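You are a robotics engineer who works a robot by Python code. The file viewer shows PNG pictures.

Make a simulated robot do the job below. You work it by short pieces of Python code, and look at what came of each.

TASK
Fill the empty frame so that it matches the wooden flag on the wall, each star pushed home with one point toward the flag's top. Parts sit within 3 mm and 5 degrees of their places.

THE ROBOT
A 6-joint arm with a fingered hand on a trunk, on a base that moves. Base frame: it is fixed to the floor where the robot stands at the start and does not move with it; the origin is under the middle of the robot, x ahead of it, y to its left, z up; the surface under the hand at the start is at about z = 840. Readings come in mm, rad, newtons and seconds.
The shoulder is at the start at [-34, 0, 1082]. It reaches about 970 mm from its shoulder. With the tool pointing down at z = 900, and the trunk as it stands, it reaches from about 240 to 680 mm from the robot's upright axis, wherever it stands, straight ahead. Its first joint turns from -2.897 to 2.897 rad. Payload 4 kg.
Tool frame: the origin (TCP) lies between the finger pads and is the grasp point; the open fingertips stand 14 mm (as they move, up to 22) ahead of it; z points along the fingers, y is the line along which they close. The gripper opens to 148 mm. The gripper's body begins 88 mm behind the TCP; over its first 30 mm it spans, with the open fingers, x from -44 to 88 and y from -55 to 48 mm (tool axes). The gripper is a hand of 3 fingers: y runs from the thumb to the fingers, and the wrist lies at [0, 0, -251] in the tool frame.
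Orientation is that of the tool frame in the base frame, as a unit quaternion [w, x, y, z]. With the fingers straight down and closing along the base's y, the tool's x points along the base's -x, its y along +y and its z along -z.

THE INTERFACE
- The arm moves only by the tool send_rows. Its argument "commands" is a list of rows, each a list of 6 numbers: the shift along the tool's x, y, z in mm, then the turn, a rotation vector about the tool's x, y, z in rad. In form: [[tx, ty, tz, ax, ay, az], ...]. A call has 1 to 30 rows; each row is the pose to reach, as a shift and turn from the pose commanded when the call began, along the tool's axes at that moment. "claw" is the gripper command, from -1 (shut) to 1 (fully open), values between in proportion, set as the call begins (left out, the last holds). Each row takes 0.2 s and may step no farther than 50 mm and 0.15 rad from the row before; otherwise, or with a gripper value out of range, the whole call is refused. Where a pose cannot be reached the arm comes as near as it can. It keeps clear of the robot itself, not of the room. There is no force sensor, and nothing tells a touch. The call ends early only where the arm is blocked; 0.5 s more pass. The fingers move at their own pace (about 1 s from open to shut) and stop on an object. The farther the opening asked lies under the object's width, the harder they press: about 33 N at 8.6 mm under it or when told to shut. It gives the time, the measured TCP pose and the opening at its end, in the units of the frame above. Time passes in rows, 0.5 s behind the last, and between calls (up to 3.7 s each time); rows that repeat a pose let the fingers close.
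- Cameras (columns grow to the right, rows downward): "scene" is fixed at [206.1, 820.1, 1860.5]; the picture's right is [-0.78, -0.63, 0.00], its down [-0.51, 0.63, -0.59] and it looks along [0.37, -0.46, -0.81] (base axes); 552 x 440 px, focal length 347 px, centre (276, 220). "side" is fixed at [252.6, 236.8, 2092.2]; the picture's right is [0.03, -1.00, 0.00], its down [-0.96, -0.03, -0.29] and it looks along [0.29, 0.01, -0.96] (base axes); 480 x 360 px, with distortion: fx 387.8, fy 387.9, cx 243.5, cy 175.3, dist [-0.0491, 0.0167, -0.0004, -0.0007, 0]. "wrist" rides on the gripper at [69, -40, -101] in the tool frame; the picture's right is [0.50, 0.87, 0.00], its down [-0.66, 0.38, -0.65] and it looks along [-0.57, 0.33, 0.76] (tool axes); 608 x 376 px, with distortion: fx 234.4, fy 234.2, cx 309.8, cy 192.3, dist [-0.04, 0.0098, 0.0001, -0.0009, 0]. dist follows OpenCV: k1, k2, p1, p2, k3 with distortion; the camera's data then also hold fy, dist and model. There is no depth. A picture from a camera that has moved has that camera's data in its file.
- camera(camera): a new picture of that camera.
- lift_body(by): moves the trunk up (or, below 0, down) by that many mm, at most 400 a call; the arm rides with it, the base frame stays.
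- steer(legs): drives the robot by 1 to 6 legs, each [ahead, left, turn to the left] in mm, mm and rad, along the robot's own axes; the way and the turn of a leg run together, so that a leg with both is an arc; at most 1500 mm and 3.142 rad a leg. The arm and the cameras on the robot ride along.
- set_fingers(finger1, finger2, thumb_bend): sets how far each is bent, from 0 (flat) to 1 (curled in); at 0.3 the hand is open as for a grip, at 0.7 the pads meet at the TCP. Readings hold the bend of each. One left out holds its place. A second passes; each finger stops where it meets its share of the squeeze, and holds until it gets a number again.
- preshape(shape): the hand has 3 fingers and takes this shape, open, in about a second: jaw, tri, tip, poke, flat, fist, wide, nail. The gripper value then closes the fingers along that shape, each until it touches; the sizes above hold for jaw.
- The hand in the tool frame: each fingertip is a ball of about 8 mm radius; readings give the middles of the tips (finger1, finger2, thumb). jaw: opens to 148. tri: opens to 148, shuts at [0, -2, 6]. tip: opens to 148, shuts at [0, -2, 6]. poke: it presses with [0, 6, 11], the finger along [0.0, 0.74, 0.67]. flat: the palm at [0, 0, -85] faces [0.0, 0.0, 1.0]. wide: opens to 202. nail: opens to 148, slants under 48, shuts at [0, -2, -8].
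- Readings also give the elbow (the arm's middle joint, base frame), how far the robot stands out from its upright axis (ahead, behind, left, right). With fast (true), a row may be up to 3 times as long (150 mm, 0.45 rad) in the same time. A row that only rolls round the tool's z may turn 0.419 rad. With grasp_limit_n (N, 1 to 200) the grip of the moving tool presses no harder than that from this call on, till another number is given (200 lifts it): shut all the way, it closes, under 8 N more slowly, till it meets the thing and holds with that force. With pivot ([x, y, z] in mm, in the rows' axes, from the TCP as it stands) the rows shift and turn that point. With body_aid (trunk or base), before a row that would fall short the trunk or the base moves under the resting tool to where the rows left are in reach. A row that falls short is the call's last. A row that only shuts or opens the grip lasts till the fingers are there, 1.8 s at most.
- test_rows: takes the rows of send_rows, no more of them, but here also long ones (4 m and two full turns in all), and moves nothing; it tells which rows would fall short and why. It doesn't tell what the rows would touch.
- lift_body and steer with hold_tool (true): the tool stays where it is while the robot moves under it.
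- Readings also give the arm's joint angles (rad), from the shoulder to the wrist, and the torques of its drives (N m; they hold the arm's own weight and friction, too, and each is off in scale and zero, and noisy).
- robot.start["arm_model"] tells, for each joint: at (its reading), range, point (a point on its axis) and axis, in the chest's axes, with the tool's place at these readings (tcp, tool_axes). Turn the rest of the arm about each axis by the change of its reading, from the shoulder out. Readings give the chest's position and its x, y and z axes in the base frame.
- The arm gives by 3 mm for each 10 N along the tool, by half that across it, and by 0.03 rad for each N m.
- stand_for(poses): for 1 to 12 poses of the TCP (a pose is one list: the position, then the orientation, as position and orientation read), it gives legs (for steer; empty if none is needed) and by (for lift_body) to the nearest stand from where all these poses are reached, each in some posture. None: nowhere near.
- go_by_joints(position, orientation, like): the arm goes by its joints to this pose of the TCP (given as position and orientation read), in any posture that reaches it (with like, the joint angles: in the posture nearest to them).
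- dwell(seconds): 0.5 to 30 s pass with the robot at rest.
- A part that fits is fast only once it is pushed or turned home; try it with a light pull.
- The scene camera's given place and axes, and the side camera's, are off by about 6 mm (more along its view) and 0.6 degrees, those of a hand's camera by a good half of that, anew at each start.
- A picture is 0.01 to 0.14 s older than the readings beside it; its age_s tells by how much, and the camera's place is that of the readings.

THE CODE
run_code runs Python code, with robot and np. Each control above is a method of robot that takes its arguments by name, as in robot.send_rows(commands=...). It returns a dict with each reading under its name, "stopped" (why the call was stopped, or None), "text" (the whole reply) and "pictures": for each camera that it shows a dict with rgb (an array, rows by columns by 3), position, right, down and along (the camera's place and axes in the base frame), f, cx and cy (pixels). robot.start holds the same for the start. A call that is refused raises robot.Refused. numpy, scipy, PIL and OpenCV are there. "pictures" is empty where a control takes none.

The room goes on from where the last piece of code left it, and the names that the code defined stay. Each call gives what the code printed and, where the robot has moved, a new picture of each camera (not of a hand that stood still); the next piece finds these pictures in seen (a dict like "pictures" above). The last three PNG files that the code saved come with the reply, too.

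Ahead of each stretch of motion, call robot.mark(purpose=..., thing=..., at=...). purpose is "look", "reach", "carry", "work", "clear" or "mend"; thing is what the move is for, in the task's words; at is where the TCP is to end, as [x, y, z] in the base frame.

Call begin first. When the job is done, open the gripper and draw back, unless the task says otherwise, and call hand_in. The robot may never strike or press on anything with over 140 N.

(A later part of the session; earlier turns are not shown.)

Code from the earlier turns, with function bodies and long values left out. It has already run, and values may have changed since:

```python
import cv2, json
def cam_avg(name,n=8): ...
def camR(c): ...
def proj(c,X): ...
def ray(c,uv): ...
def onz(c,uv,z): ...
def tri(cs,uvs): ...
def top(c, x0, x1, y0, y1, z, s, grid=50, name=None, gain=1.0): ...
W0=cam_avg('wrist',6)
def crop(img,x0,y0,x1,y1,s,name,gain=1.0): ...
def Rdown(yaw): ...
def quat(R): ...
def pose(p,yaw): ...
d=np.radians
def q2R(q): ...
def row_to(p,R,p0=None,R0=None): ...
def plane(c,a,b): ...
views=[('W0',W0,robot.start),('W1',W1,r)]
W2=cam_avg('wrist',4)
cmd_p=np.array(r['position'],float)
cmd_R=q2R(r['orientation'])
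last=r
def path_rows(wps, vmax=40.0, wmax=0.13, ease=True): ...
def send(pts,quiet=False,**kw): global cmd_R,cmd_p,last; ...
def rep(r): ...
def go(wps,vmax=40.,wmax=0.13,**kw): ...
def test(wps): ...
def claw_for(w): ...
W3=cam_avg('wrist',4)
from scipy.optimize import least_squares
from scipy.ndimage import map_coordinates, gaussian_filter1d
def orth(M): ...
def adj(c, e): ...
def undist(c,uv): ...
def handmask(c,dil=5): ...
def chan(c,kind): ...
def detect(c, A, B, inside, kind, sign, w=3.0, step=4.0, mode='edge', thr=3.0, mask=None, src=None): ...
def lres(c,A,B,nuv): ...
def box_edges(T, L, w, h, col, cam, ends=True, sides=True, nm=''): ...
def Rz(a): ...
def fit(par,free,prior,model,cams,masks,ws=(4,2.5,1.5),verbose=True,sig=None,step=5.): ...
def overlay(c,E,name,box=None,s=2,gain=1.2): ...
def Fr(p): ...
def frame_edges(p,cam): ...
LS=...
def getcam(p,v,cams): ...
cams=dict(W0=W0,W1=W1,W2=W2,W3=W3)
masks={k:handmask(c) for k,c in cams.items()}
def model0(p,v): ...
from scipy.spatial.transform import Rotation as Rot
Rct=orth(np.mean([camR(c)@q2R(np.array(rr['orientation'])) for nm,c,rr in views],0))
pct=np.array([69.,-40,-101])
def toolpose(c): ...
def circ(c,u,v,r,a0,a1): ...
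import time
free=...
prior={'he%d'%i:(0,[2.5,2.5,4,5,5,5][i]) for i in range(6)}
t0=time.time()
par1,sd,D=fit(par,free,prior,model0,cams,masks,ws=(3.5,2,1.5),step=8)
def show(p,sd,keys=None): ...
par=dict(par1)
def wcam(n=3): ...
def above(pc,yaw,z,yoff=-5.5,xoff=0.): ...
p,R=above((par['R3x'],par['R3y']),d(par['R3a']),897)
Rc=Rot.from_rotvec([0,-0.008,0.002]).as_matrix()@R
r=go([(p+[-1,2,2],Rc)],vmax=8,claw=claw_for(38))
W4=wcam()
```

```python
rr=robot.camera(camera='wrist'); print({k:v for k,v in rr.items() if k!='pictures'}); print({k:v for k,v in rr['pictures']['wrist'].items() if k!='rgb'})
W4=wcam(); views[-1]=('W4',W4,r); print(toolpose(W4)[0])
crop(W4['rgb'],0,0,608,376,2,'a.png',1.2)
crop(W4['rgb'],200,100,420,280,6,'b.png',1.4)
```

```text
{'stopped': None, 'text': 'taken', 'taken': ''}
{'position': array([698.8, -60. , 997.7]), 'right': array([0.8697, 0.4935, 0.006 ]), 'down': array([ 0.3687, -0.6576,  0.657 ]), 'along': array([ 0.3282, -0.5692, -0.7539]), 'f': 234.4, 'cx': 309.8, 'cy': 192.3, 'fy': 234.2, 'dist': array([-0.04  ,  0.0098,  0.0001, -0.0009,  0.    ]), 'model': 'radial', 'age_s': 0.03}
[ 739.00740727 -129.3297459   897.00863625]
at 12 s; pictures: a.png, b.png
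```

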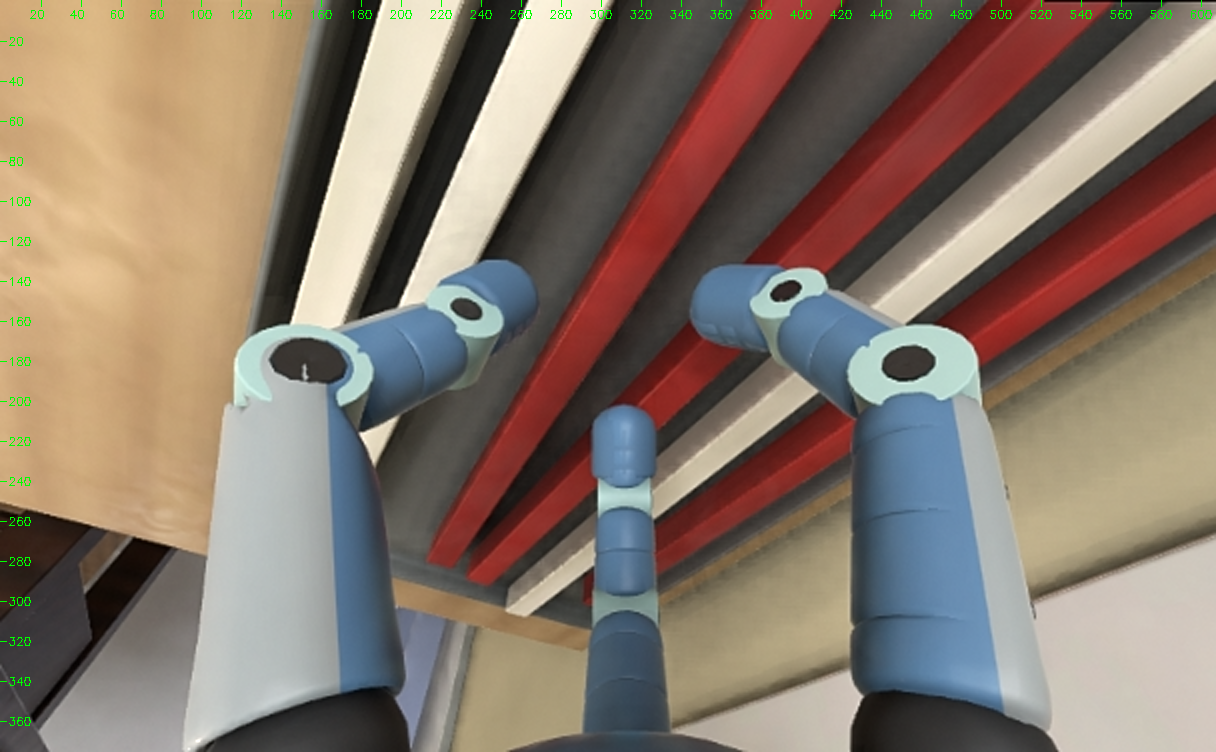

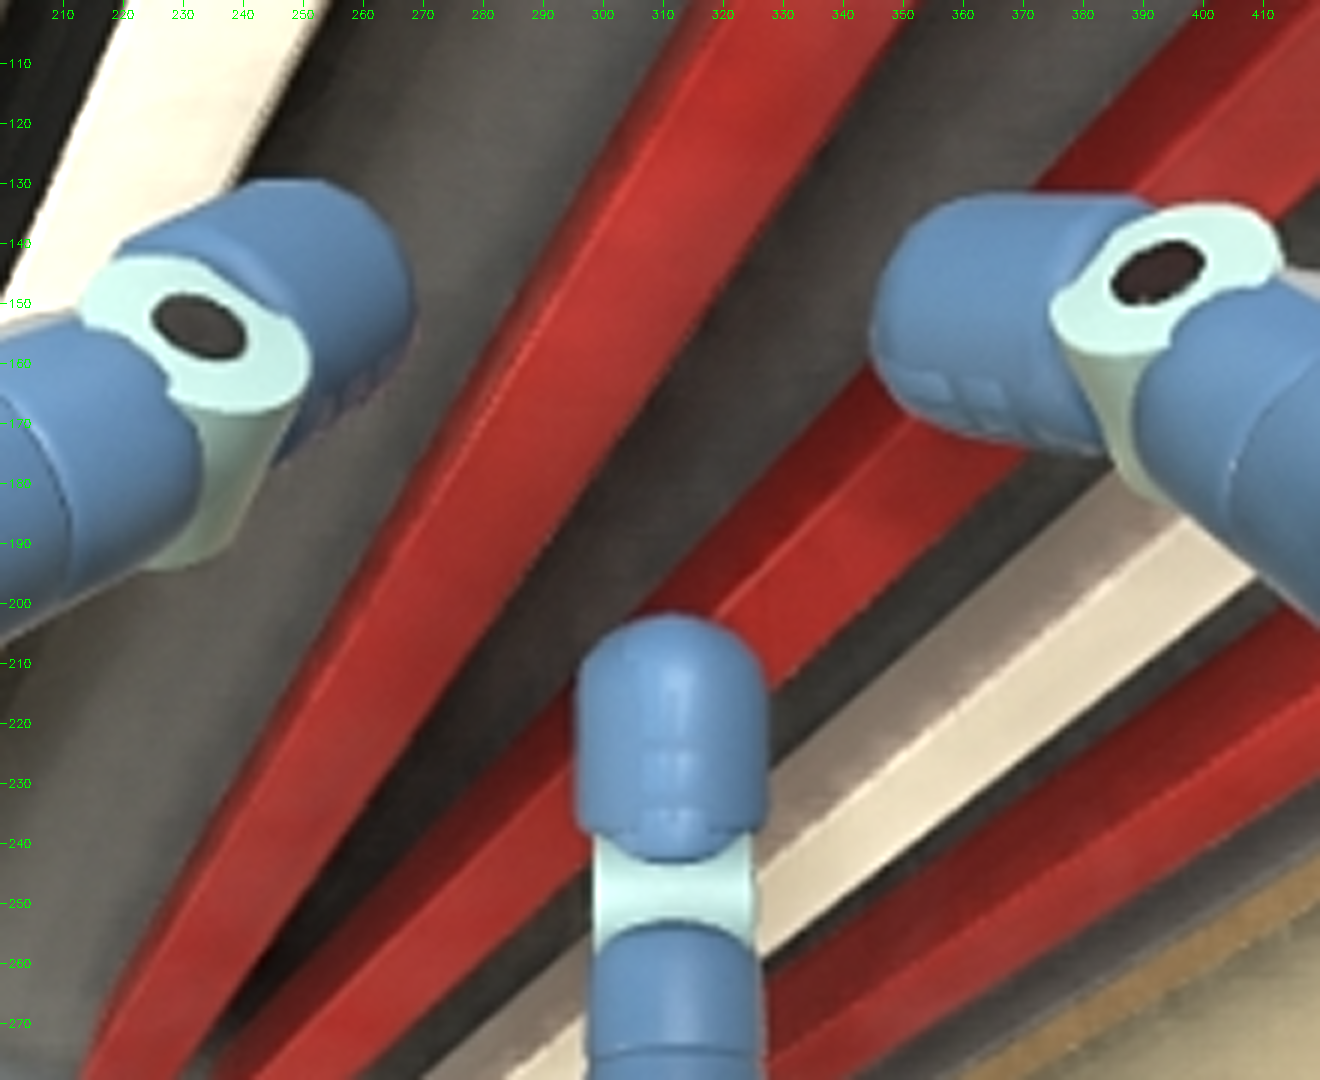

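```python
t=robot.test_rows(commands=[[0,0,0,0,0,0]]); print(t['text'])
tips=np.array(t['fingertips at the last pose, as now bent (base frame)']); print((tips-cmd_p)@cmd_R, cmd_p)
cams4={'W4':W4}; cams['W4']=W4; masks['W4']=handmask(W4)
def model0(p,v):
    c=getcam(p,v,cams); E={}
    if v in('W0','W1','W2'): E.update(frame_edges(p,c['position']))
    for k in LS:
        E.update(box_edges((np.array([p[k+'x'],p[k+'y'],p['zt']]),Rz(d(p[k+'a']))),p['LL'],p['sw'],p['sh'],k[0].lower(),c['position'],sides=(k in('R3','R2') or v in('W3','W4')),nm=k))
    return c,E
fr=['W4_%d'%i for i in range(6)]
for k in fr: par[k]=0.
p4,sd,D=fit(par,fr,{k:(0,3) for k in fr},model0,cams4,masks); show(p4,sd)
c=getcam(p4,'W4',cams)
p,R=toolpose(adj(W4,[p4[k] for k in fr]))
print(p,np.round(Rot.from_matrix(R@cmd_R.T).as_rotvec()*1000,1))
for tip in (tips-cmd_p)@cmd_R: print(proj(c,p+R@tip), p+R@tip)
print(circ(W4,364,152,19,130,260)[0],circ(W4,311.5,218,16,-170,-10)[0],circ(W4,249,149,19,-100,30)[0])
```

```text
every row is in reach
fingertips at the last pose, as now bent (base frame): [[752.0, -102.0, 892.0], [752.0, -152.0, 892.0], [705.0, -127.0, 892.0]]
[[ 24.71217102  13.59706072   7.11077617]
 [-25.28623203  13.99667545   7.11037618]
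 [ -0.66265332 -33.20012687   6.73458044]] [ 738.14942402 -126.60276691  899.        ]
W4 797 mad px 0.29; 
W4_0 -0.64(0.27), W4_1 0.59(0.39), W4_2 -0.41(0.26), W4_3 0.89(0.90), W4_4 -0.19(0.60), W4_5 0.23(0.53)
[ 738.46864114 -129.73636761  897.63106013] [ 0.6  1.1 -0.1]
[354.16241156 155.51872857] [ 752.31305749 -105.1304137   890.63007713]
[309.15242217 211.32438698] [ 752.31046517 -155.13040587  890.60221726]
[256.36098928 153.62177066] [ 705.31178785 -130.12800079  890.66601814]
[367.09532169 153.56187217  21.98019099] [311.6930339  218.40324337  16.37309096] [247.50295704 149.75517506  20.5624939 ]
at 12 s; pictures: scene, wrist, side
```

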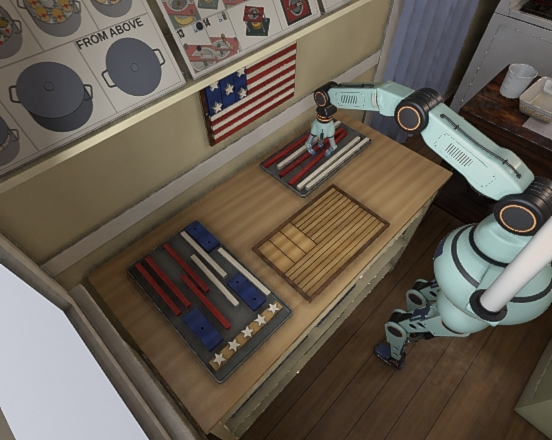

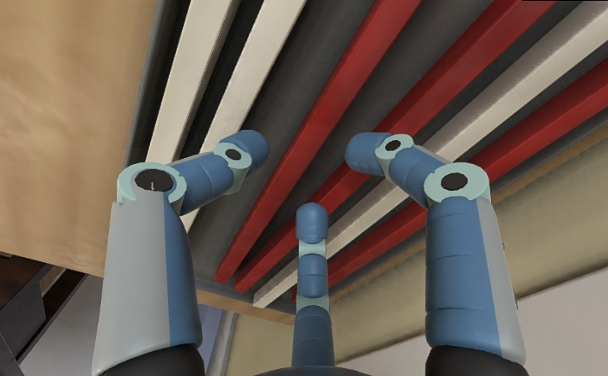

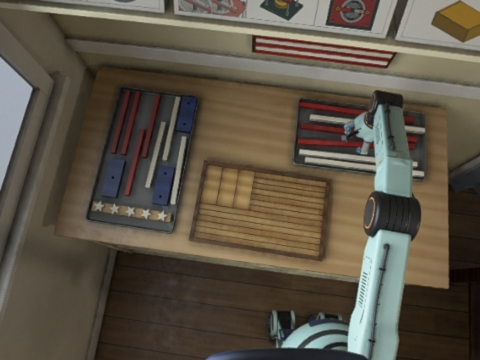

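```python
def disc(c,u,v,rad):
    I=chan(c,'g'); x0,y0=int(u-rad),int(v-rad); s=6
    P=cv2.resize(I[y0:y0+2*rad+1,x0:x0+2*rad+1].astype(np.float32),None,fx=s,fy=s,interpolation=cv2.INTER_LINEAR)
    lo=np.median(P[int((v-y0)*s)-6:int((v-y0)*s)+9,int((u-x0)*s)-6:int((u-x0)*s)+9]); hi=np.percentile(P,80)
    m=(P<(lo+hi)/2).astype(np.uint8); n,l=cv2.connectedComponents(m); k=l[int((v-y0+.5)*s),int((u-x0+.5)*s)]
    cn=max(cv2.findContours((l==k).astype(np.uint8),cv2.RETR_EXTERNAL,cv2.CHAIN_APPROX_NONE)[0],key=len)[:,0].astype(float)
    return (cn+.5)/s-.5+[x0,y0]
DS={}
for v,c,L in (('W0',W0,dict(tD=(136,115,17),tP=(117,176,28),fD=(486,113,17),fP=(507,178,24))),
              ('W3',W3,dict(tD=(228,152,12),tP=(147,177,24),fD=(395,153,12),fP=(479,178,20))),
              ('W4',W4,dict(tD=(233,154,12),tP=(153,177,24),fD=(392,145,12),fP=(454,180,20)))):
    for k,(u,vv,rad) in L.items():
        DS[v,k]=disc(c,u,vv,rad); e=cv2.fitEllipse(DS[v,k].astype(np.float32)); print(v,k,np.round(e[0],2),np.round(e[1],1),round(e[2]))
crop(W0['rgb'],70,70,200,220,7,'a.png',1.3); crop(W0['rgb'],430,70,560,220,7,'b.png',1.3); crop(W0['rgb'],280,240,350,376,7,'c.png',1.6)
```

```text
W0 tD [135.2  114.67] [10.6 22.2] 101
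W0 tP [120.12 178.49] [23.4 46.7] 92
W0 fD [485.78 112.99] [11.  22.5] 76
W0 fP [507.2  177.92] [19.9 33.2] 87
W3 tD [228.36 152.29] [10.1 17. ] 112
W3 tP [152.31 181.94] [26.5 45.7] 115
W3 fD [394.25 153.04] [10.1 16.9] 68
W3 fP [478.97 178.73] [18.4 29.6] 84
W4 tD [232.94 154.1 ] [ 9.8 16.6] 112
W4 tP [156.53 182.39] [27.1 43.5] 114
W4 fD [392.48 145.06] [ 9.2 16.4] 66
W4 fP [453.67 181.27] [17.6 26.9] 81
at 12 s; pictures: a.png, b.png, c.png
```

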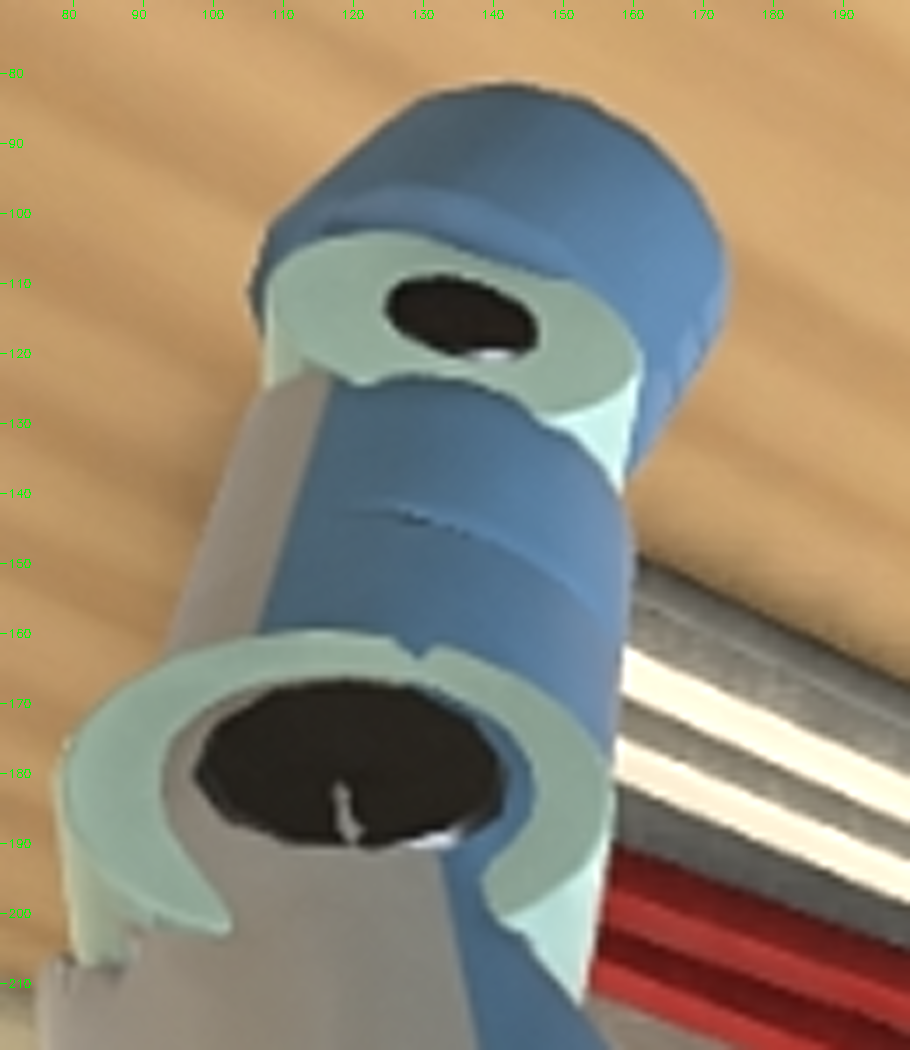

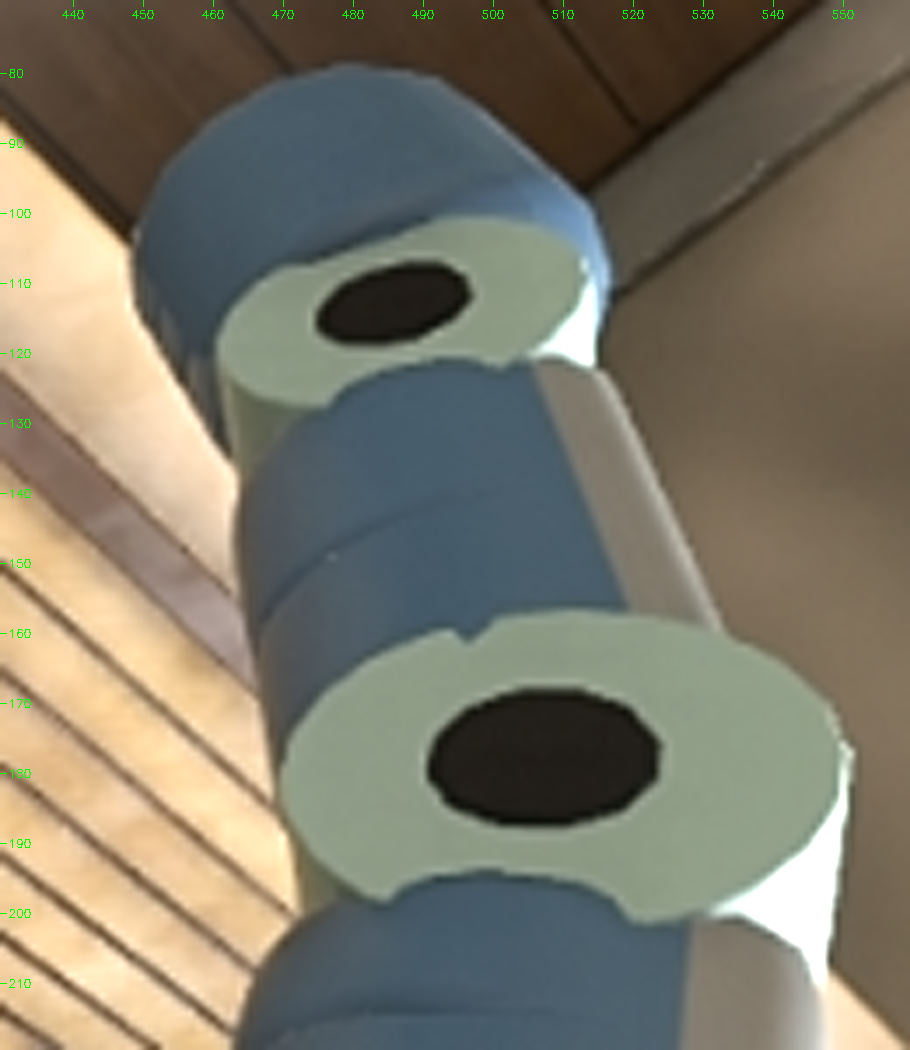

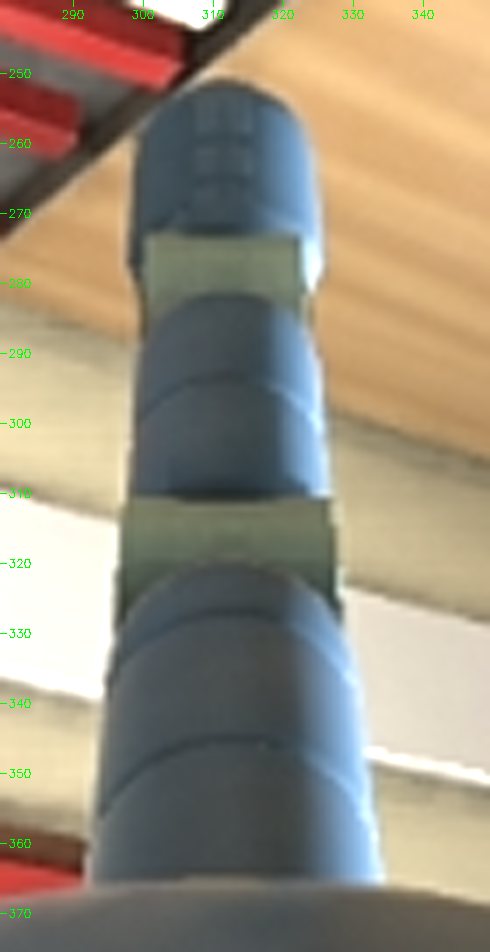

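```python
TP={'W0':np.array(robot.start['fingertips']),'W3':np.array(views[3][2]['fingertips']),'W4':(tips-cmd_p)@cmd_R}
TP['W4'][:,2]-=0.3
CV=dict(W0=W0,W3=W3,W4=W4)
sil={}
for v,L in dict(W0=dict(f=(475,106,26,170,290),g=(311.5,264,13,-160,-20),t=(146,108,26,-100,10)),W3=dict(f=(356,173,19,110,250),g=(311,226,17,-160,-20),t=(267,173,19,-70,70)),W4=dict(f=(364,152,19,130,260),g=(311.5,218,16,-160,-20),t=(249,149,19,-100,30))).items():
    for k,a in L.items(): sil[v,k]=circ(CV[v],*a)[1]
tc=dict(W0); tc['position']=pct; tc['right'],tc['down'],tc['along']=Rct
rad={'f':np.array([.866,.5,0]),'g':np.array([-.866,.5,0]),'t':np.array([0,-1.,0])}
lat={'f':np.array([.5,-.866,0]),'t':np.array([1.,0,0])}; Z=np.array([0,0,1.])
def fres(x,pr=False):
    c=adj(tc,x[:6]); wD,wP,rD,rP,L2,L3f,L3t,Rv,dl=x[6:15]; out=[]; J={}
    for (v,k),cn in DS.items():
        if k=='tP': continue
        n=lat[k[0]]; w=wD if k[1]=='D' else wP; vv=ray(c,cn[::8]); X=c['position']+vv*((w-c['position']@n)/(vv@n))[:,None]
        q=np.c_[X@rad[k[0]],X[:,2]]; A=np.c_[2*q,np.ones(len(q))]; s=np.linalg.lstsq(A,(q**2).sum(1),rcond=None)[0]
        ce=s[:2]; rr=np.sqrt(s[2]+ce@ce); J[v,k]=ce; out.append((rr-(rD if k[1]=='D' else rP))/.05)
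    for v in TP:
        out.append((np.linalg.norm(J[v,'fD']-J[v,'fP'])-L2)/.1)
        for i,k in enumerate('fgt'):
            tp=np.array([TP[v][i]@rad[k],TP[v][i][2]]); Dj=J[v,('t' if k=='t' else 'f')+'D']; u=tp-Dj; l=np.linalg.norm(u); u/=l
            if k!='g': out.append((l-(L3t if k=='t' else L3f))/.4)
            ce=tp-dl*u; X=rad[k]*ce[0]+Z*ce[1]; vv=ray(c,sil[v,k][::3]); dist=np.linalg.norm(np.cross(X-c['position'],vv),axis=1)
            out+=list((dist-Rv)/.8)
            if pr: print(v,k,'tip',tp.round(1),'DIP',Dj.round(1),'L3 %.1f ang %.0f'%(l,np.degrees(np.arctan2(-u[0],u[1]))),np.round(dist-Rv,1))
        if pr: print('PIP',J[v,'fP'].round(1))
    return np.r_[out,x[:3]/8,(x[3:6]-[-2,2.5,.7])/[1.5,3,3]]
so=least_squares(fres,[0,0,0,0,0,0,9,10,3.5,4,30,22,22,10,3]); print(so.x.round(2),so.cost,np.sqrt(np.diag(np.linalg.inv(so.jac.T@so.jac))).round(2)); fres(so.x,True);
print('tool-frame offset',Rct.T@so.x[:3])
```

```text
[-6.700e-01 -1.050e+00  6.140e+00 -1.750e+00  2.000e-02  7.120e+00
  5.540e+00  5.990e+00  3.400e+00  3.710e+00  3.399e+01  2.015e+01
  2.001e+01  9.760e+00  2.310e+00] 42.15083814059437 [0.35 0.27 0.52 1.42 2.55 1.71 0.36 0.56 0.03 0.05 0.37 0.43 0.45 0.22
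 0.35]
W0 f tip [81.5  5.5] DIP [ 77.  -13.5] L3 19.6 ang -14 [ 0.1  0.  -0.1 -0.1 -0.3 -0.3 -0.2 -0.2 -0.   0. ]
W0 g tip [82.4  5.7] DIP [ 77.  -13.5] L3 20.0 ang -16 [-0.5 -0.2  1.5  1.2 -0.9 -0.5 -0.4 -0.5 -0.1  0.1]
W0 t tip [82.2  6. ] DIP [ 77.3 -13.6] L3 20.2 ang -14 [-0.9 -0.7 -0.8 -0.6 -0.5 -0.4 -0.1  0.2  0.6  0.7]
PIP [ 65.5 -45.5]
W3 f tip [22.7 -8. ] DIP [ 42.3 -13.1] L3 20.3 ang 75 [0.1 0.4 0.6 0.7 0.5 0.3 0.7 0.7 0.9 0.5]
W3 g tip [23.  -8.2] DIP [ 42.3 -13.1] L3 19.9 ang 76 [0.5 0.8 0.9 1.  0.9 1.2 0.9 1.  1.  0.9]
W3 t tip [23.1 -8.4] DIP [ 42.7 -12. ] L3 20.0 ang 80 [ 0.6  0.9  1.1  0.9  0.8  0.4  0.4  0.5  0.3 -0. ]
PIP [ 59.9 -42.2]
W4 f tip [28.2  6.8] DIP [43.2 -7.3] L3 20.6 ang 47 [-0.4 -0.2 -0.4 -0.7 -1.  -1.  -0.8 -0.4 -0.1  0.1]
W4 g tip [28.9  6.8] DIP [43.2 -7.3] L3 20.1 ang 45 [-0.3 -0.3 -0.6 -1.3 -1.3 -1.1 -0.9 -0.6 -0.2  0.2]
W4 t tip [33.2  6.4] DIP [ 40.8 -11.9] L3 19.9 ang 23 [ 0.7  0.5  0.3 -0.1 -0.5 -0.7 -1.1 -1.4 -1.5 -1.6]
PIP [ 53.9 -39.6]
tool-frame offset [-3.12375832  1.02325114  5.33197108]
at 12 s; pictures: none, as the robot has not moved
```

```python
def f2(x):
    o=fres(x); o[:9]*=0.3
    return np.r_[o,(x[6]-7.7)/.3,(x[7]-8.5)/.3]
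so2=least_squares(f2,so.x); print(so2.x.round(2),so2.cost,np.sqrt(np.diag(np.linalg.inv(so2.jac.T@so2.jac))).round(2)); fres(so2.x,True);
print('tool-frame offset',Rct.T@so2.x[:3])
for dz in (0,3,6,9):
    s3=least_squares(lambda x:np.r_[f2(x),((Rct.T@x[:3])[2]-dz)/.01],so2.x); print(dz,round(s3.cost,1),(Rct.T@s3.x[:3]).round(1),s3.x[3:].round(1))
```

```text
[-0.68 -1.43  5.75 -2.9  -0.23  7.57  7.09  8.17  3.34  3.59 33.8  21.39
 21.32  9.84  2.32] 52.6810822365909 [0.35 0.25 0.51 1.4  2.55 1.73 0.22 0.26 0.07 0.1  0.31 0.39 0.4  0.22
 0.35]
W0 f tip [81.5  5.5] DIP [ 76.4 -15.2] L3 21.3 ang -14 [-0.3 -0.3 -0.3 -0.2 -0.2 -0.1 -0.   0.1  0.2  0.3]
W0 g tip [82.4  5.7] DIP [ 76.4 -15.2] L3 21.7 ang -16 [-0.5 -0.2  1.6  1.2 -0.9 -0.5 -0.5 -0.5 -0.2 -0.1]
W0 t tip [82.2  6. ] DIP [ 76.9 -15.2] L3 21.9 ang -14 [-0.5 -0.4 -0.5 -0.4 -0.4 -0.4 -0.1  0.   0.3  0.3]
PIP [ 64.9 -47.1]
W3 f tip [22.7 -8. ] DIP [ 42.4 -14.8] L3 20.8 ang 71 [-0.3  0.   0.3  0.4  0.3  0.2  0.7  0.8  1.   0.8]
W3 g tip [23.  -8.2] DIP [ 42.4 -14.8] L3 20.5 ang 71 [0.6 1.  1.1 1.2 1.1 1.4 1.1 1.1 1.1 0.9]
W3 t tip [23.1 -8.4] DIP [ 42.9 -13.7] L3 20.5 ang 75 [ 0.9  1.1  1.3  0.9  0.7  0.3  0.2  0.2 -0.1 -0.5]
PIP [ 59.4 -43.9]
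W4 f tip [28.2  6.8] DIP [43.3 -9.2] L3 22.0 ang 43 [-0.8 -0.6 -0.7 -0.9 -1.2 -1.  -0.8 -0.2  0.1  0.4]
W4 g tip [28.9  6.8] DIP [43.3 -9.2] L3 21.5 ang 42 [-0.3 -0.2 -0.5 -1.2 -1.2 -1.  -0.8 -0.6 -0.2  0.1]
W4 t tip [33.2  6.4] DIP [ 41.  -13.6] L3 21.5 ang 21 [ 1.   0.8  0.6  0.1 -0.4 -0.7 -1.1 -1.5 -1.8 -1.9]
PIP [ 53.6 -41.4]
tool-frame offset [-2.65952347  0.75014996  5.28100239]
0 110.3 [-0.8 -0.2  0. ] [ 1.3 -0.5  7.5  7.2  8.2  3.5  3.7 34.9 23.6 23.4  9.7  3.4]
3 63.5 [-1.9  0.4  3. ] [-0.9 -0.4  7.5  7.1  8.2  3.4  3.6 34.3 22.4 22.2  9.6  2.5]
6 53.7 [-2.9  0.9  6. ] [-3.5 -0.2  7.6  7.1  8.2  3.3  3.6 33.7 21.1 21.  10.   2.3]
9 77.2 [-3.9  1.4  9. ] [-6.1 -0.1  7.7  7.   8.2  3.3  3.5 33.1 19.8 19.8 10.8  2.9]
at 12 s; pictures: none, as the robot has not moved
```

```python
HE=so2.x[:6].copy()
cT=adj(tc,HE)  # camera in the tool frame
def tool_from_cam(c,cT=None):
    cT=cT or globals()['cT']
    R=camR(c).T@camR(cT); return c['position']-R@cT['position'],R
c=getcam(p4,'W4',cams); p,R=tool_from_cam(c)
for k in ('R3','R2','W2'):
    X=np.array([p4[k+'x'],p4[k+'y'],p4['zt']]); u=Rz(d(p4[k+'a']))[:,0]
    print(k,(R.T@(X-p)).round(2),(R.T@u).round(4))
print('up',R.T@Z)
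# joint fit with this hand-eye as prior
par=dict(p4)
free=['fx','fy','fz','fa','Lf','pt','cw','rw','rh','g','sw','sh','zt','LL']+[k+s for k in LS for s in 'xya']+['he%d'%i for i in range(6)]
par['hr']=3.
for i in range(6): prior['he%d'%i]=(HE[i],[.7,.7,.7,3,3,3][i])
for v in cams:
    for i in range(6):
        k=v+'_%d'%i; free.append(k); prior[k]=(0,.8 if i<3 else 2.)
par2,sd,D=fit(par,free,prior,model0,cams,masks,ws=(1.5,),step=8); show(par2,sd)
```

```text
R3 [-4.57 -2.43 38.56] [-1.e+00 -9.e-03 -2.e-04]
R2 [-15.06  39.96  38.75] [-9.96e-01 -8.95e-02 -6.00e-04]
W2 [ -8.   -52.15  38.34] [-9.973e-01 -7.350e-02 -5.000e-04]
up [ 1.66507981e-04  4.38748099e-03 -9.99990361e-01]
W0 431 mad px 0.10; W1 458 mad px 0.09; W2 479 mad px 0.09; W3 392 mad px 0.10; W4 502 mad px 0.17; 
fx 649.80(1.82), fy 373.18(2.43), fz 849.64(1.59), fa -124.90(2.48), Lf 401.65(1.71), pt 18.93(0.07), cw 162.55(0.88), rw 14.04(0.23), rh 6.54(0.43), g 1.59(0.11), sw 15.63(0.06), sh 15.86(0.08), zt 860.03(1.02), LL 398.55(1.06), R1x 854.91(1.04), R1y -140.95(1.20), R1a -96.68(0.16), W1x 812.11(0.93), W1y -173.61(1.05), W1a -95.52(0.16), R2x 776.78(0.85), R2y -142.29(0.98), R2a -95.71(0.16), R3x 735.04(0.77), R3y -131.60(0.92), R3a -91.04(0.16), W2x 685.64(0.70), W2y -134.00(0.92), W2a -94.76(0.16), W3x 655.44(0.66), W3y -154.22(0.87), W3a -95.76(0.16), he0 -0.71(0.61), he1 -1.87(0.66), he2 5.36(0.67), he3 0.94(1.10), he4 -3.64(1.76), he5 7.40(2.06), W0_0 -0.06(0.58), W0_1 -0.11(0.54), W0_2 -0.89(0.49), W0_3 -1.29(1.16), W0_4 -1.11(1.21), W0_5 1.34(1.05), W1_0 0.32(0.58), W1_1 0.05(0.58), W1_2 1.34(0.53), W1_3 1.60(1.21), W1_4 1.18(1.21), W1_5 1.32(1.00), W2_0 -0.70(0.59), W2_1 -0.38(0.56), W2_2 -0.50(0.51), W2_3 1.35(1.19), W2_4 1.38(1.24), W2_5 2.25(1.00), W3_0 0.47(0.58), W3_1 -0.19(0.58), W3_2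 0.30(0.56), W3_3 0.09(1.39), W3_4 -1.60(1.35), W3_5 -3.31(1.18), W4_0 -0.08(0.57), W4_1 0.04(0.58), W4_2 -0.77(0.57), W4_3 -0.04(1.28), W4_4 -1.37(1.32), W4_5 -1.68(1.10)
at 12 s; pictures: none, as the robot has not moved
```

```python
par=dict(par2)
def rel(t,w=(0,0,0)):
    return cmd_p+cmd_R@np.array(t,float), cmd_R@Rot.from_rotvec(w).as_matrix()
a=rel([-4.5,4.1,14],[0,0,.006]); b=rel([-4.5,4.1,28],[0,0,.006]); c_=rel([-4.5,4.1,35.6],[0,0,.006])
robot.mark(purpose='reach',thing='long red stripe',at=[float(x) for x in c_[0]])
r=send([a,b,c_],claw=claw_for(32))
W5=wcam(2); crop(W5['rgb'],200,100,420,280,5,'a.png',1.4)
r=send([c_],claw=-1,grasp_limit_n=15)
W6=wcam(2); crop(W6['rgb'],200,100,420,280,5,'b.png',1.4)
```

```text
t 13.0 pos [742.5, -132.0, 862.2] err [ 0.  -0.9 -1.2] rot err(mrad, base) [-1.4  3.8 -3. ] w 32.6 jaw [0.61, 0.61, 0.61] [[20.6, 12.4, 6.0], [-20.9, 11.7, 5.6], [0.1, -23.7, 6.3]] q [0.112, 1.236, 0.0, 0.712, 0.007, 1.117, -0.141] trunk [-315.0, 2.0]
t 14.1 pos [742.5, -132.0, 862.4] err [ 0.  -0.9 -1. ] rot err(mrad, base) [-2.9 -0.5 -3. ] w 20.3 jaw [0.65, 0.66, 0.63] [[15.6, 8.6, 5.7], [-12.0, 7.8, 5.8], [-1.1, -20.5, 6.3]] q [0.112, 1.234, 0.0, 0.714, 0.007, 1.117, -0.141] trunk [-315.0, 2.0]
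at 14 s; pictures: scene, wrist, side, a.png, b.png
```

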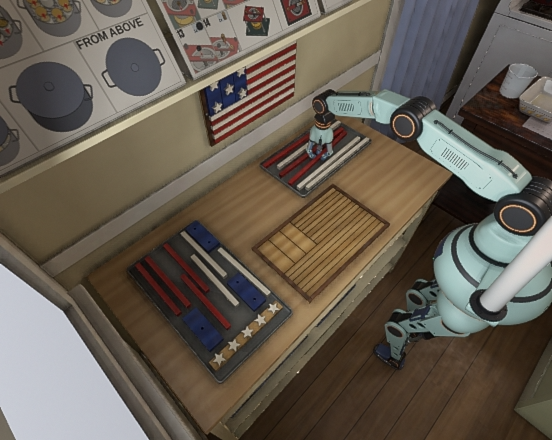

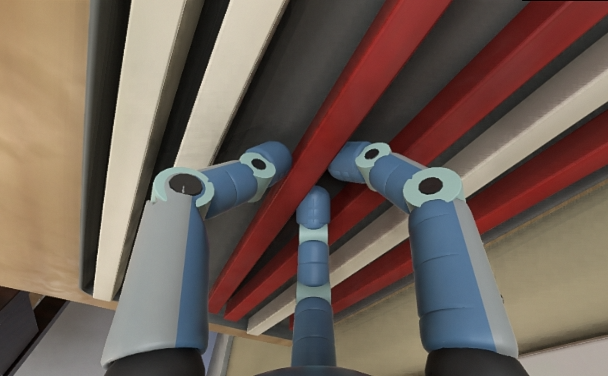

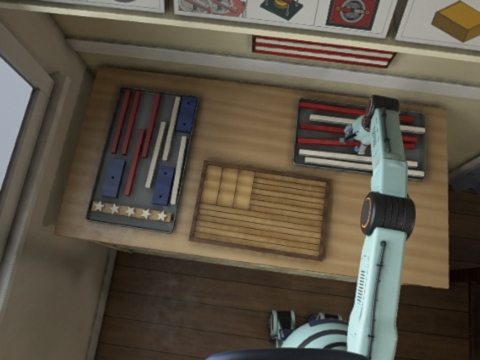

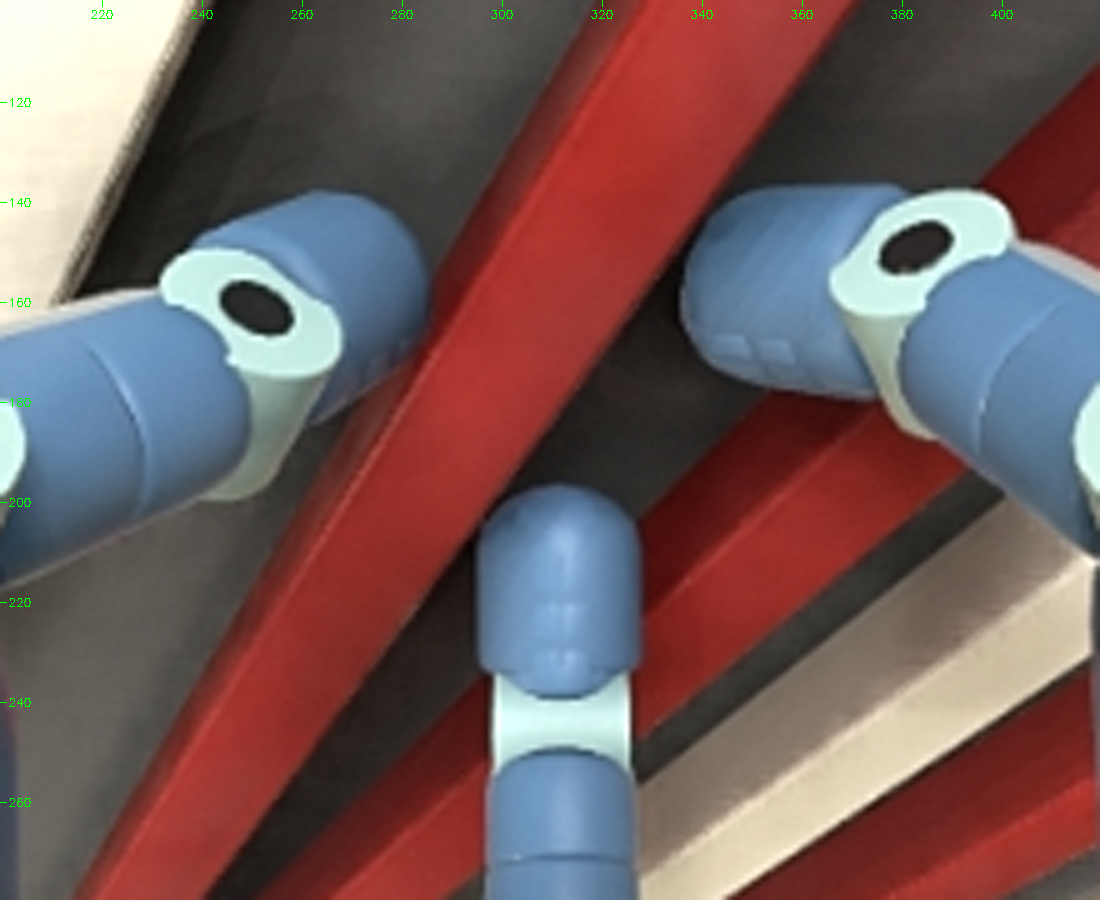

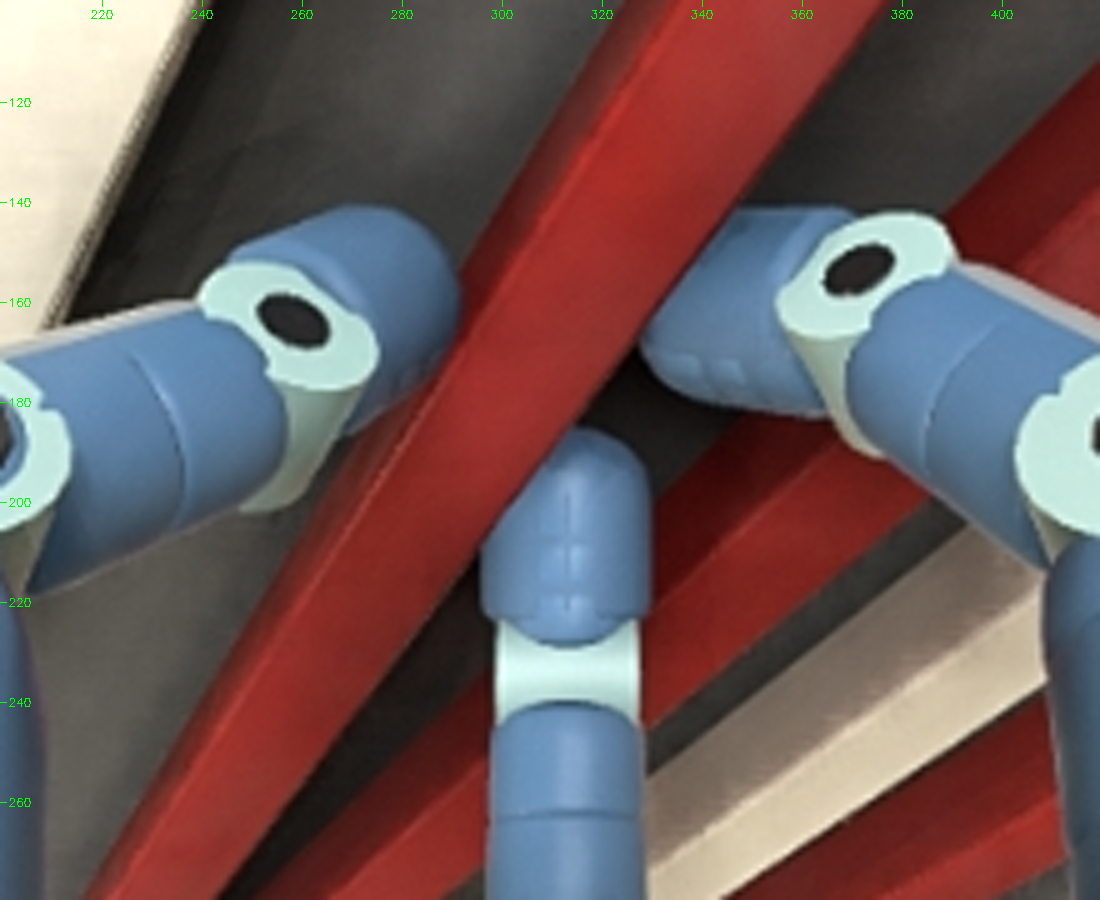

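```python
def detect2(c,A,B,w=3.0,step=4.,mask=None,thr=6.,mode='edge'):
    # colour edge of any polarity nearest to the prediction
    A=np.array(A,float);B=np.array(B,float); X=A+(B-A)*np.linspace(0,1,500)[:,None]
    q=(X-c['position'])@camR(c).T; X=X[(q[:,2]>20)&(np.hypot(q[:,0],q[:,1])<1.7*q[:,2])]
    if len(X)<3: return np.zeros((0,2))
    uv=proj(c,X); s=np.r_[0,np.cumsum(np.linalg.norm(np.diff(uv,axis=0),axis=1))]
    n=int(max(3,s[-1]/step+1)); idx=np.unique(np.searchsorted(s,np.linspace(0,s[-1],n)).clip(0,len(X)-1))
    X=X[idx]; uv=uv[idx]; u=(B-A)/np.linalg.norm(B-A)
    T=proj(c,X+u*.1)-uv; T/=np.linalg.norm(T,axis=1,keepdims=True); N=np.c_[-T[:,1],T[:,0]]
    im=c['rgb']; H,Wd=im.shape[:2]
    ok=(uv[:,0]>w+3)&(uv[:,0]<Wd-w-4)&(uv[:,1]>w+4)&(uv[:,1]<H-w-4); uv,N,T=uv[ok],N[ok],T[ok]
    if mask is not None and len(uv):
        ok=~mask[uv[:,1].round().astype(int),uv[:,0].round().astype(int)]; uv,N,T=uv[ok],N[ok],T[ok]
    if not len(uv): return np.zeros((0,2))
    ss=np.arange(-w-2,w+2.01,.25); G=0
    for ch in range(3):
        pr=0
        for a in (-1.5,-.5,.5,1.5):
            Pp=uv[:,None]+N[:,None]*ss[None,:,None]+a*T[:,None]
            pr=pr+map_coordinates(np.asarray(im[...,ch],float),[Pp[...,1],Pp[...,0]],order=1,mode='nearest')/4
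        G=G+(gaussian_filter1d(pr,2.,axis=1,order=1)*4)**2
    g=np.sqrt(G); pk=np.zeros_like(g); pk[:,1:-1]=np.where((g[:,1:-1]>=g[:,:-2])&(g[:,1:-1]>g[:,2:]),g[:,1:-1],0)
    sc=np.sqrt(pk)*np.exp(-.5*(ss/(w*.9))**2)[None]*(abs(ss)<=w)[None]*(pk>thr)
    k=sc.argmax(1).clip(1,len(ss)-2); i=np.arange(len(k)); ok=sc.max(1)>0
    a,b,cc=g[i,k-1],g[i,k],g[i,k+1]; off=ss[k]+.25*.5*(a-cc)/np.minimum(a-2*b+cc,-1e-9)
    return (uv+N*off[:,None])[ok]
def getobs(c,E,w,mask,step=4.):
    o={}
    for k,e in E.items():
        if len(e)>3 and e[3] is not None: uv=detect(c,e[0],e[1],e[2],e[3],e[4],w=w,step=step,mode=e[5] if len(e)>5 else 'edge',mask=mask,src=c)
        else: uv=detect2(c,e[0],e[1],w=w,step=step,mask=mask)
        if len(uv): o[k]=undist(c,uv)
    return o
def fit6(camf,Ef,x0,sig,mask,ws=(5,3,1.5),step=4.,mu=None):
    x=np.array(x0,float); mu=x.copy() if mu is None else np.array(mu,float); sig=np.array(sig,float)
    for w in ws:
        o=getobs(camf(x),Ef(x),w,mask,step)
        def res(x,det=False):
            c=camf(x); E=Ef(x); D={k:(lres(c,E[k][0],E[k][1],n) if k in E else np.zeros(len(n))) for k,n in o.items()}
            if det: return D
            sc=max(.25,w/6)
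            a=np.concatenate([v/sc for v in D.values()]); wt=np.concatenate([np.full(len(v),min(1,np.sqrt(12/len(v)))) for v in D.values()])
            return np.r_[wt*np.sign(a)*np.sqrt(2*np.log1p(a*a/2)),(x-mu)/sig]
        so=least_squares(res,x,x_scale=np.minimum(sig,5),max_nfev=30); x=so.x
    return x,np.sqrt(np.diag(np.linalg.inv(so.jac.T@so.jac))),res(x,True)
def toolcam(c):
    o={k:v for k,v in c.items() if k not in('position','right','down','along')}
    for k in ('position','right','down','along'): o[k]=cT[k]
    return o
SW,SH,LL=15.7,15.9,399.
R_ph=np.diag([1.,-1,-1])   # part axes (x long, z up) in the tool frame
def partT(x,R0=R_ph): return np.array(x[:3]),Rot.from_rotvec(np.array(x[3:6])/1000).as_matrix()@R0
def plainE(E): return {k:(e[0],e[1]) for k,e in E.items()}
def dsum(D): return ' '.join('%s:%d/%.2f/%.2f'%(k,len(v),np.median(v),1.48*np.median(abs(v-np.median(v)))) for k,v in D.items())
def held(c,x0,L,w=None,h=None,ws=(7,4,2,1.5),sig=(8,5,3,30,30,30),R0=R_ph,pic=None,mask=None):
    c=toolcam(c); w=w or SW; h=h or SH
    Ef=lambda x:plainE(box_edges(partT(x,R0),L,w,h,'r',c['position']))
    x,sd,D=fit6(lambda x:c,Ef,x0,sig,handmask(c,3) if mask is None else mask,ws)
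    print('in hand',x.round(2),sd.round(2),dsum(D))
    if pic: overlay(c,Ef(x),pic)
    return x
x5=held(W5,[0,-6.5,3,0,0,3],LL)
x6=held(W6,[0,-5.5,3,0,0,10],LL,pic='a.png')
```

```text
in hand [ -0.79  -6.05   6.45  35.25 -21.34   5.32] [3.35 0.11 0.35 3.93 5.25 1.63] c1:88/0.01/0.26 b1:76/0.00/0.10 t-1:89/-0.01/0.26 e-1:2/-0.00/0.19
in hand [ -0.62  -3.78   6.58  34.24 -19.72   8.07] [3.27 0.11 0.35 4.13 5.09 1.69] c1:86/0.02/0.35 b1:75/0.00/0.10 t-1:79/-0.03/0.26 e-1:2/-0.00/0.28
at 14 s; pictures: a.png
```

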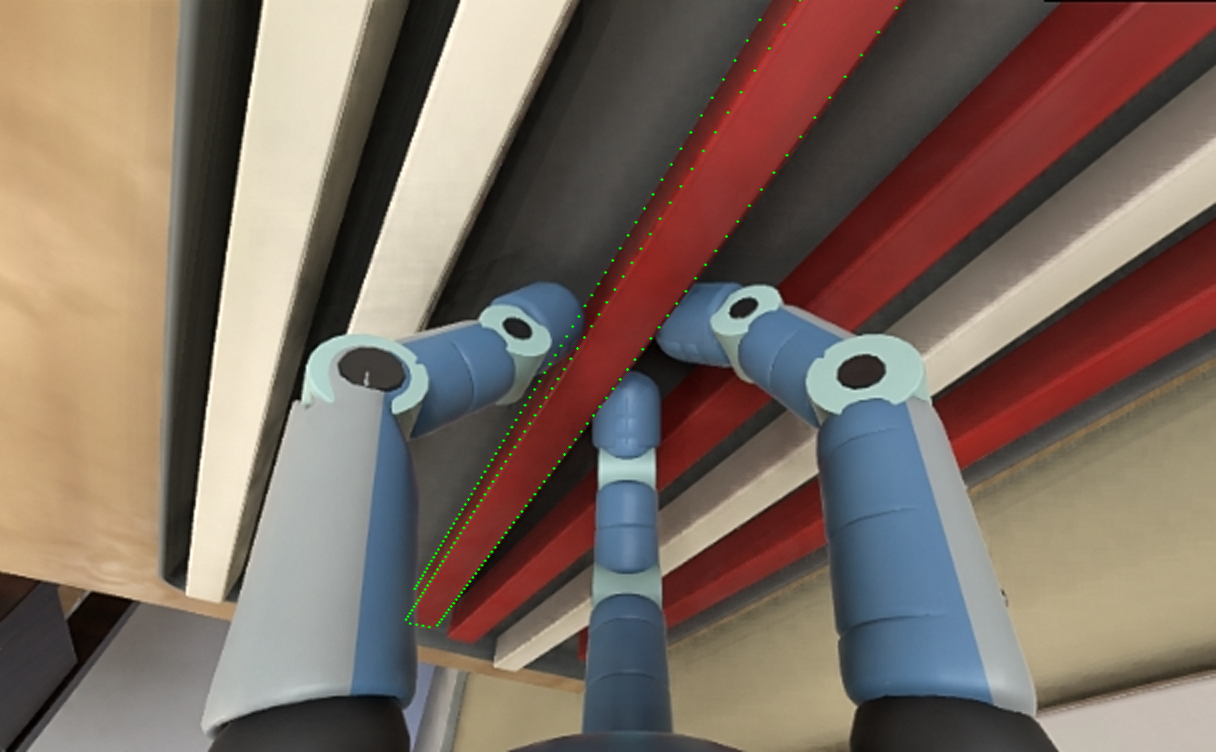

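```python
HE=np.array([par['he%d'%i] for i in range(6)]); cT=adj(tc,HE)
def slotT(p,row,zup=0.):
    o,U,V=Fr(p); u=(p['Lf']/2) if row>=8 else (p['cw']+p['Lf'])/2
    return o+U*u+V*(row-.5)*p['pt']+Z*(SH+zup), U,V
def tool_for(Tp,xh,R0=R_ph):
    ph,Rh=partT(xh,R0); R=Tp[1]@Rh.T; return Tp[0]-R@ph,R
xh=np.array([0,-5,3,0,0,8.])
pc,U,V=slotT(par,9,12); Rp=np.c_[-U,V,Z]; print(np.linalg.det(Rp))
p,R=tool_for((pc,Rp),xh); print(p,R.round(3))
robot.mark(purpose='carry',thing='long red stripe',at=[float(p[0]),float(p[1]),float(p[2]-12)])
p0=cmd_p.copy()
wp=[(p0+[0,0,14],cmd_R,7),(p0+[-8,6,38],cmd_R,16),(p0+[-40,45,48],cmd_R,30),(p+[25,-30,28],R,40),(p+[3,-3,14],R,25),(p,R,8)]
test(wp)
r=go(wp)
W7=wcam(3); crop(W7['rgb'],0,0,608,376,2,'a.png',1.1); print(tool_from_cam(adj(W7,HE))[0])
```

```text
1.0
[470.1007981  193.378385   880.53733454] [[ 0.117  0.993  0.   ]
 [ 0.993 -0.117  0.   ]
 [ 0.     0.    -1.   ]]
every row is in reach
t 18.3 pos [470.2, 192.3, 878.8] err [ 0.1 -1.1 -1.7] rot err(mrad, base) [-1.3  1.5  0.9] w 17.4 jaw [0.7, 0.71, 0.64] [[7.8, 6.4, 3.3], [-6.5, 6.1, 3.5], [-0.5, -20.1, 6.0]] q [-0.517, 0.674, 0.0, 1.927, -0.079, 0.482, 0.656] trunk [-315.0, 2.0]
[471.37295213 192.13559329 877.94497398]
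at 18 s; pictures: scene, wrist, side, a.png
```

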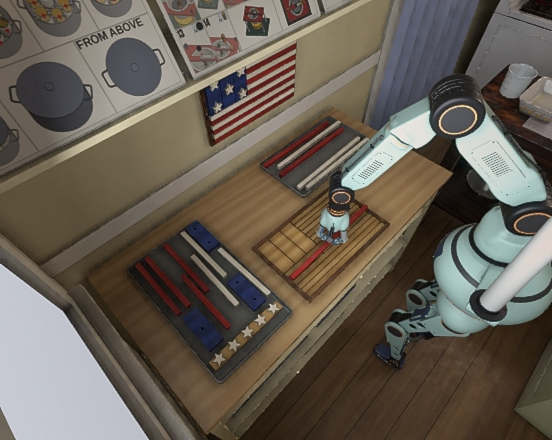

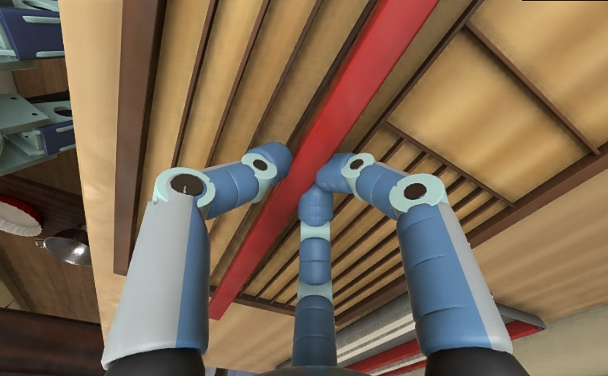

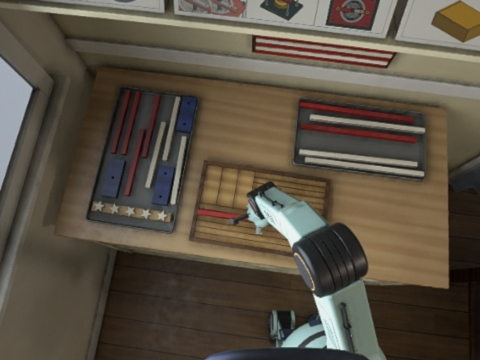

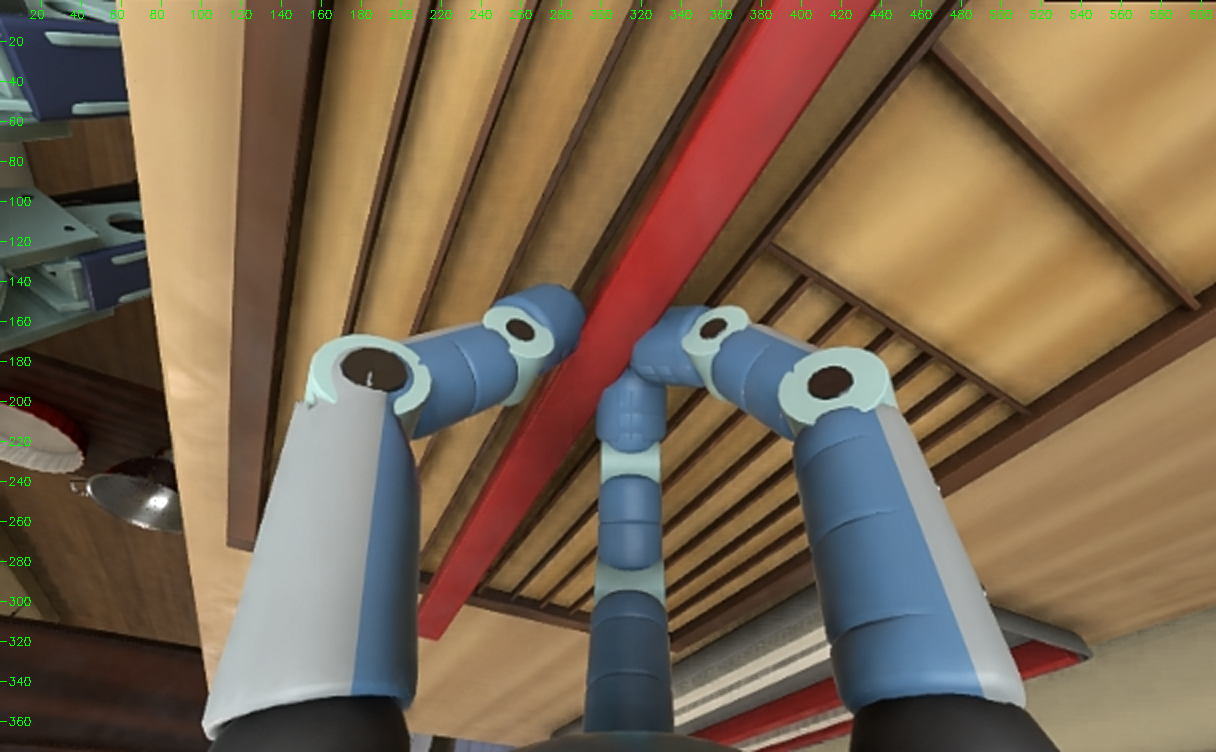

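```python
W7=wcam(6)
crop(W7['rgb'],110,0,340,150,6,'a.png',1.5)
crop(W7['rgb'],300,0,520,200,6,'b.png',1.5)
crop(W7['rgb'],190,190,350,335,8,'c.png',1.6)
```

```text
at 18 s; pictures: a.png, b.png, c.png
```

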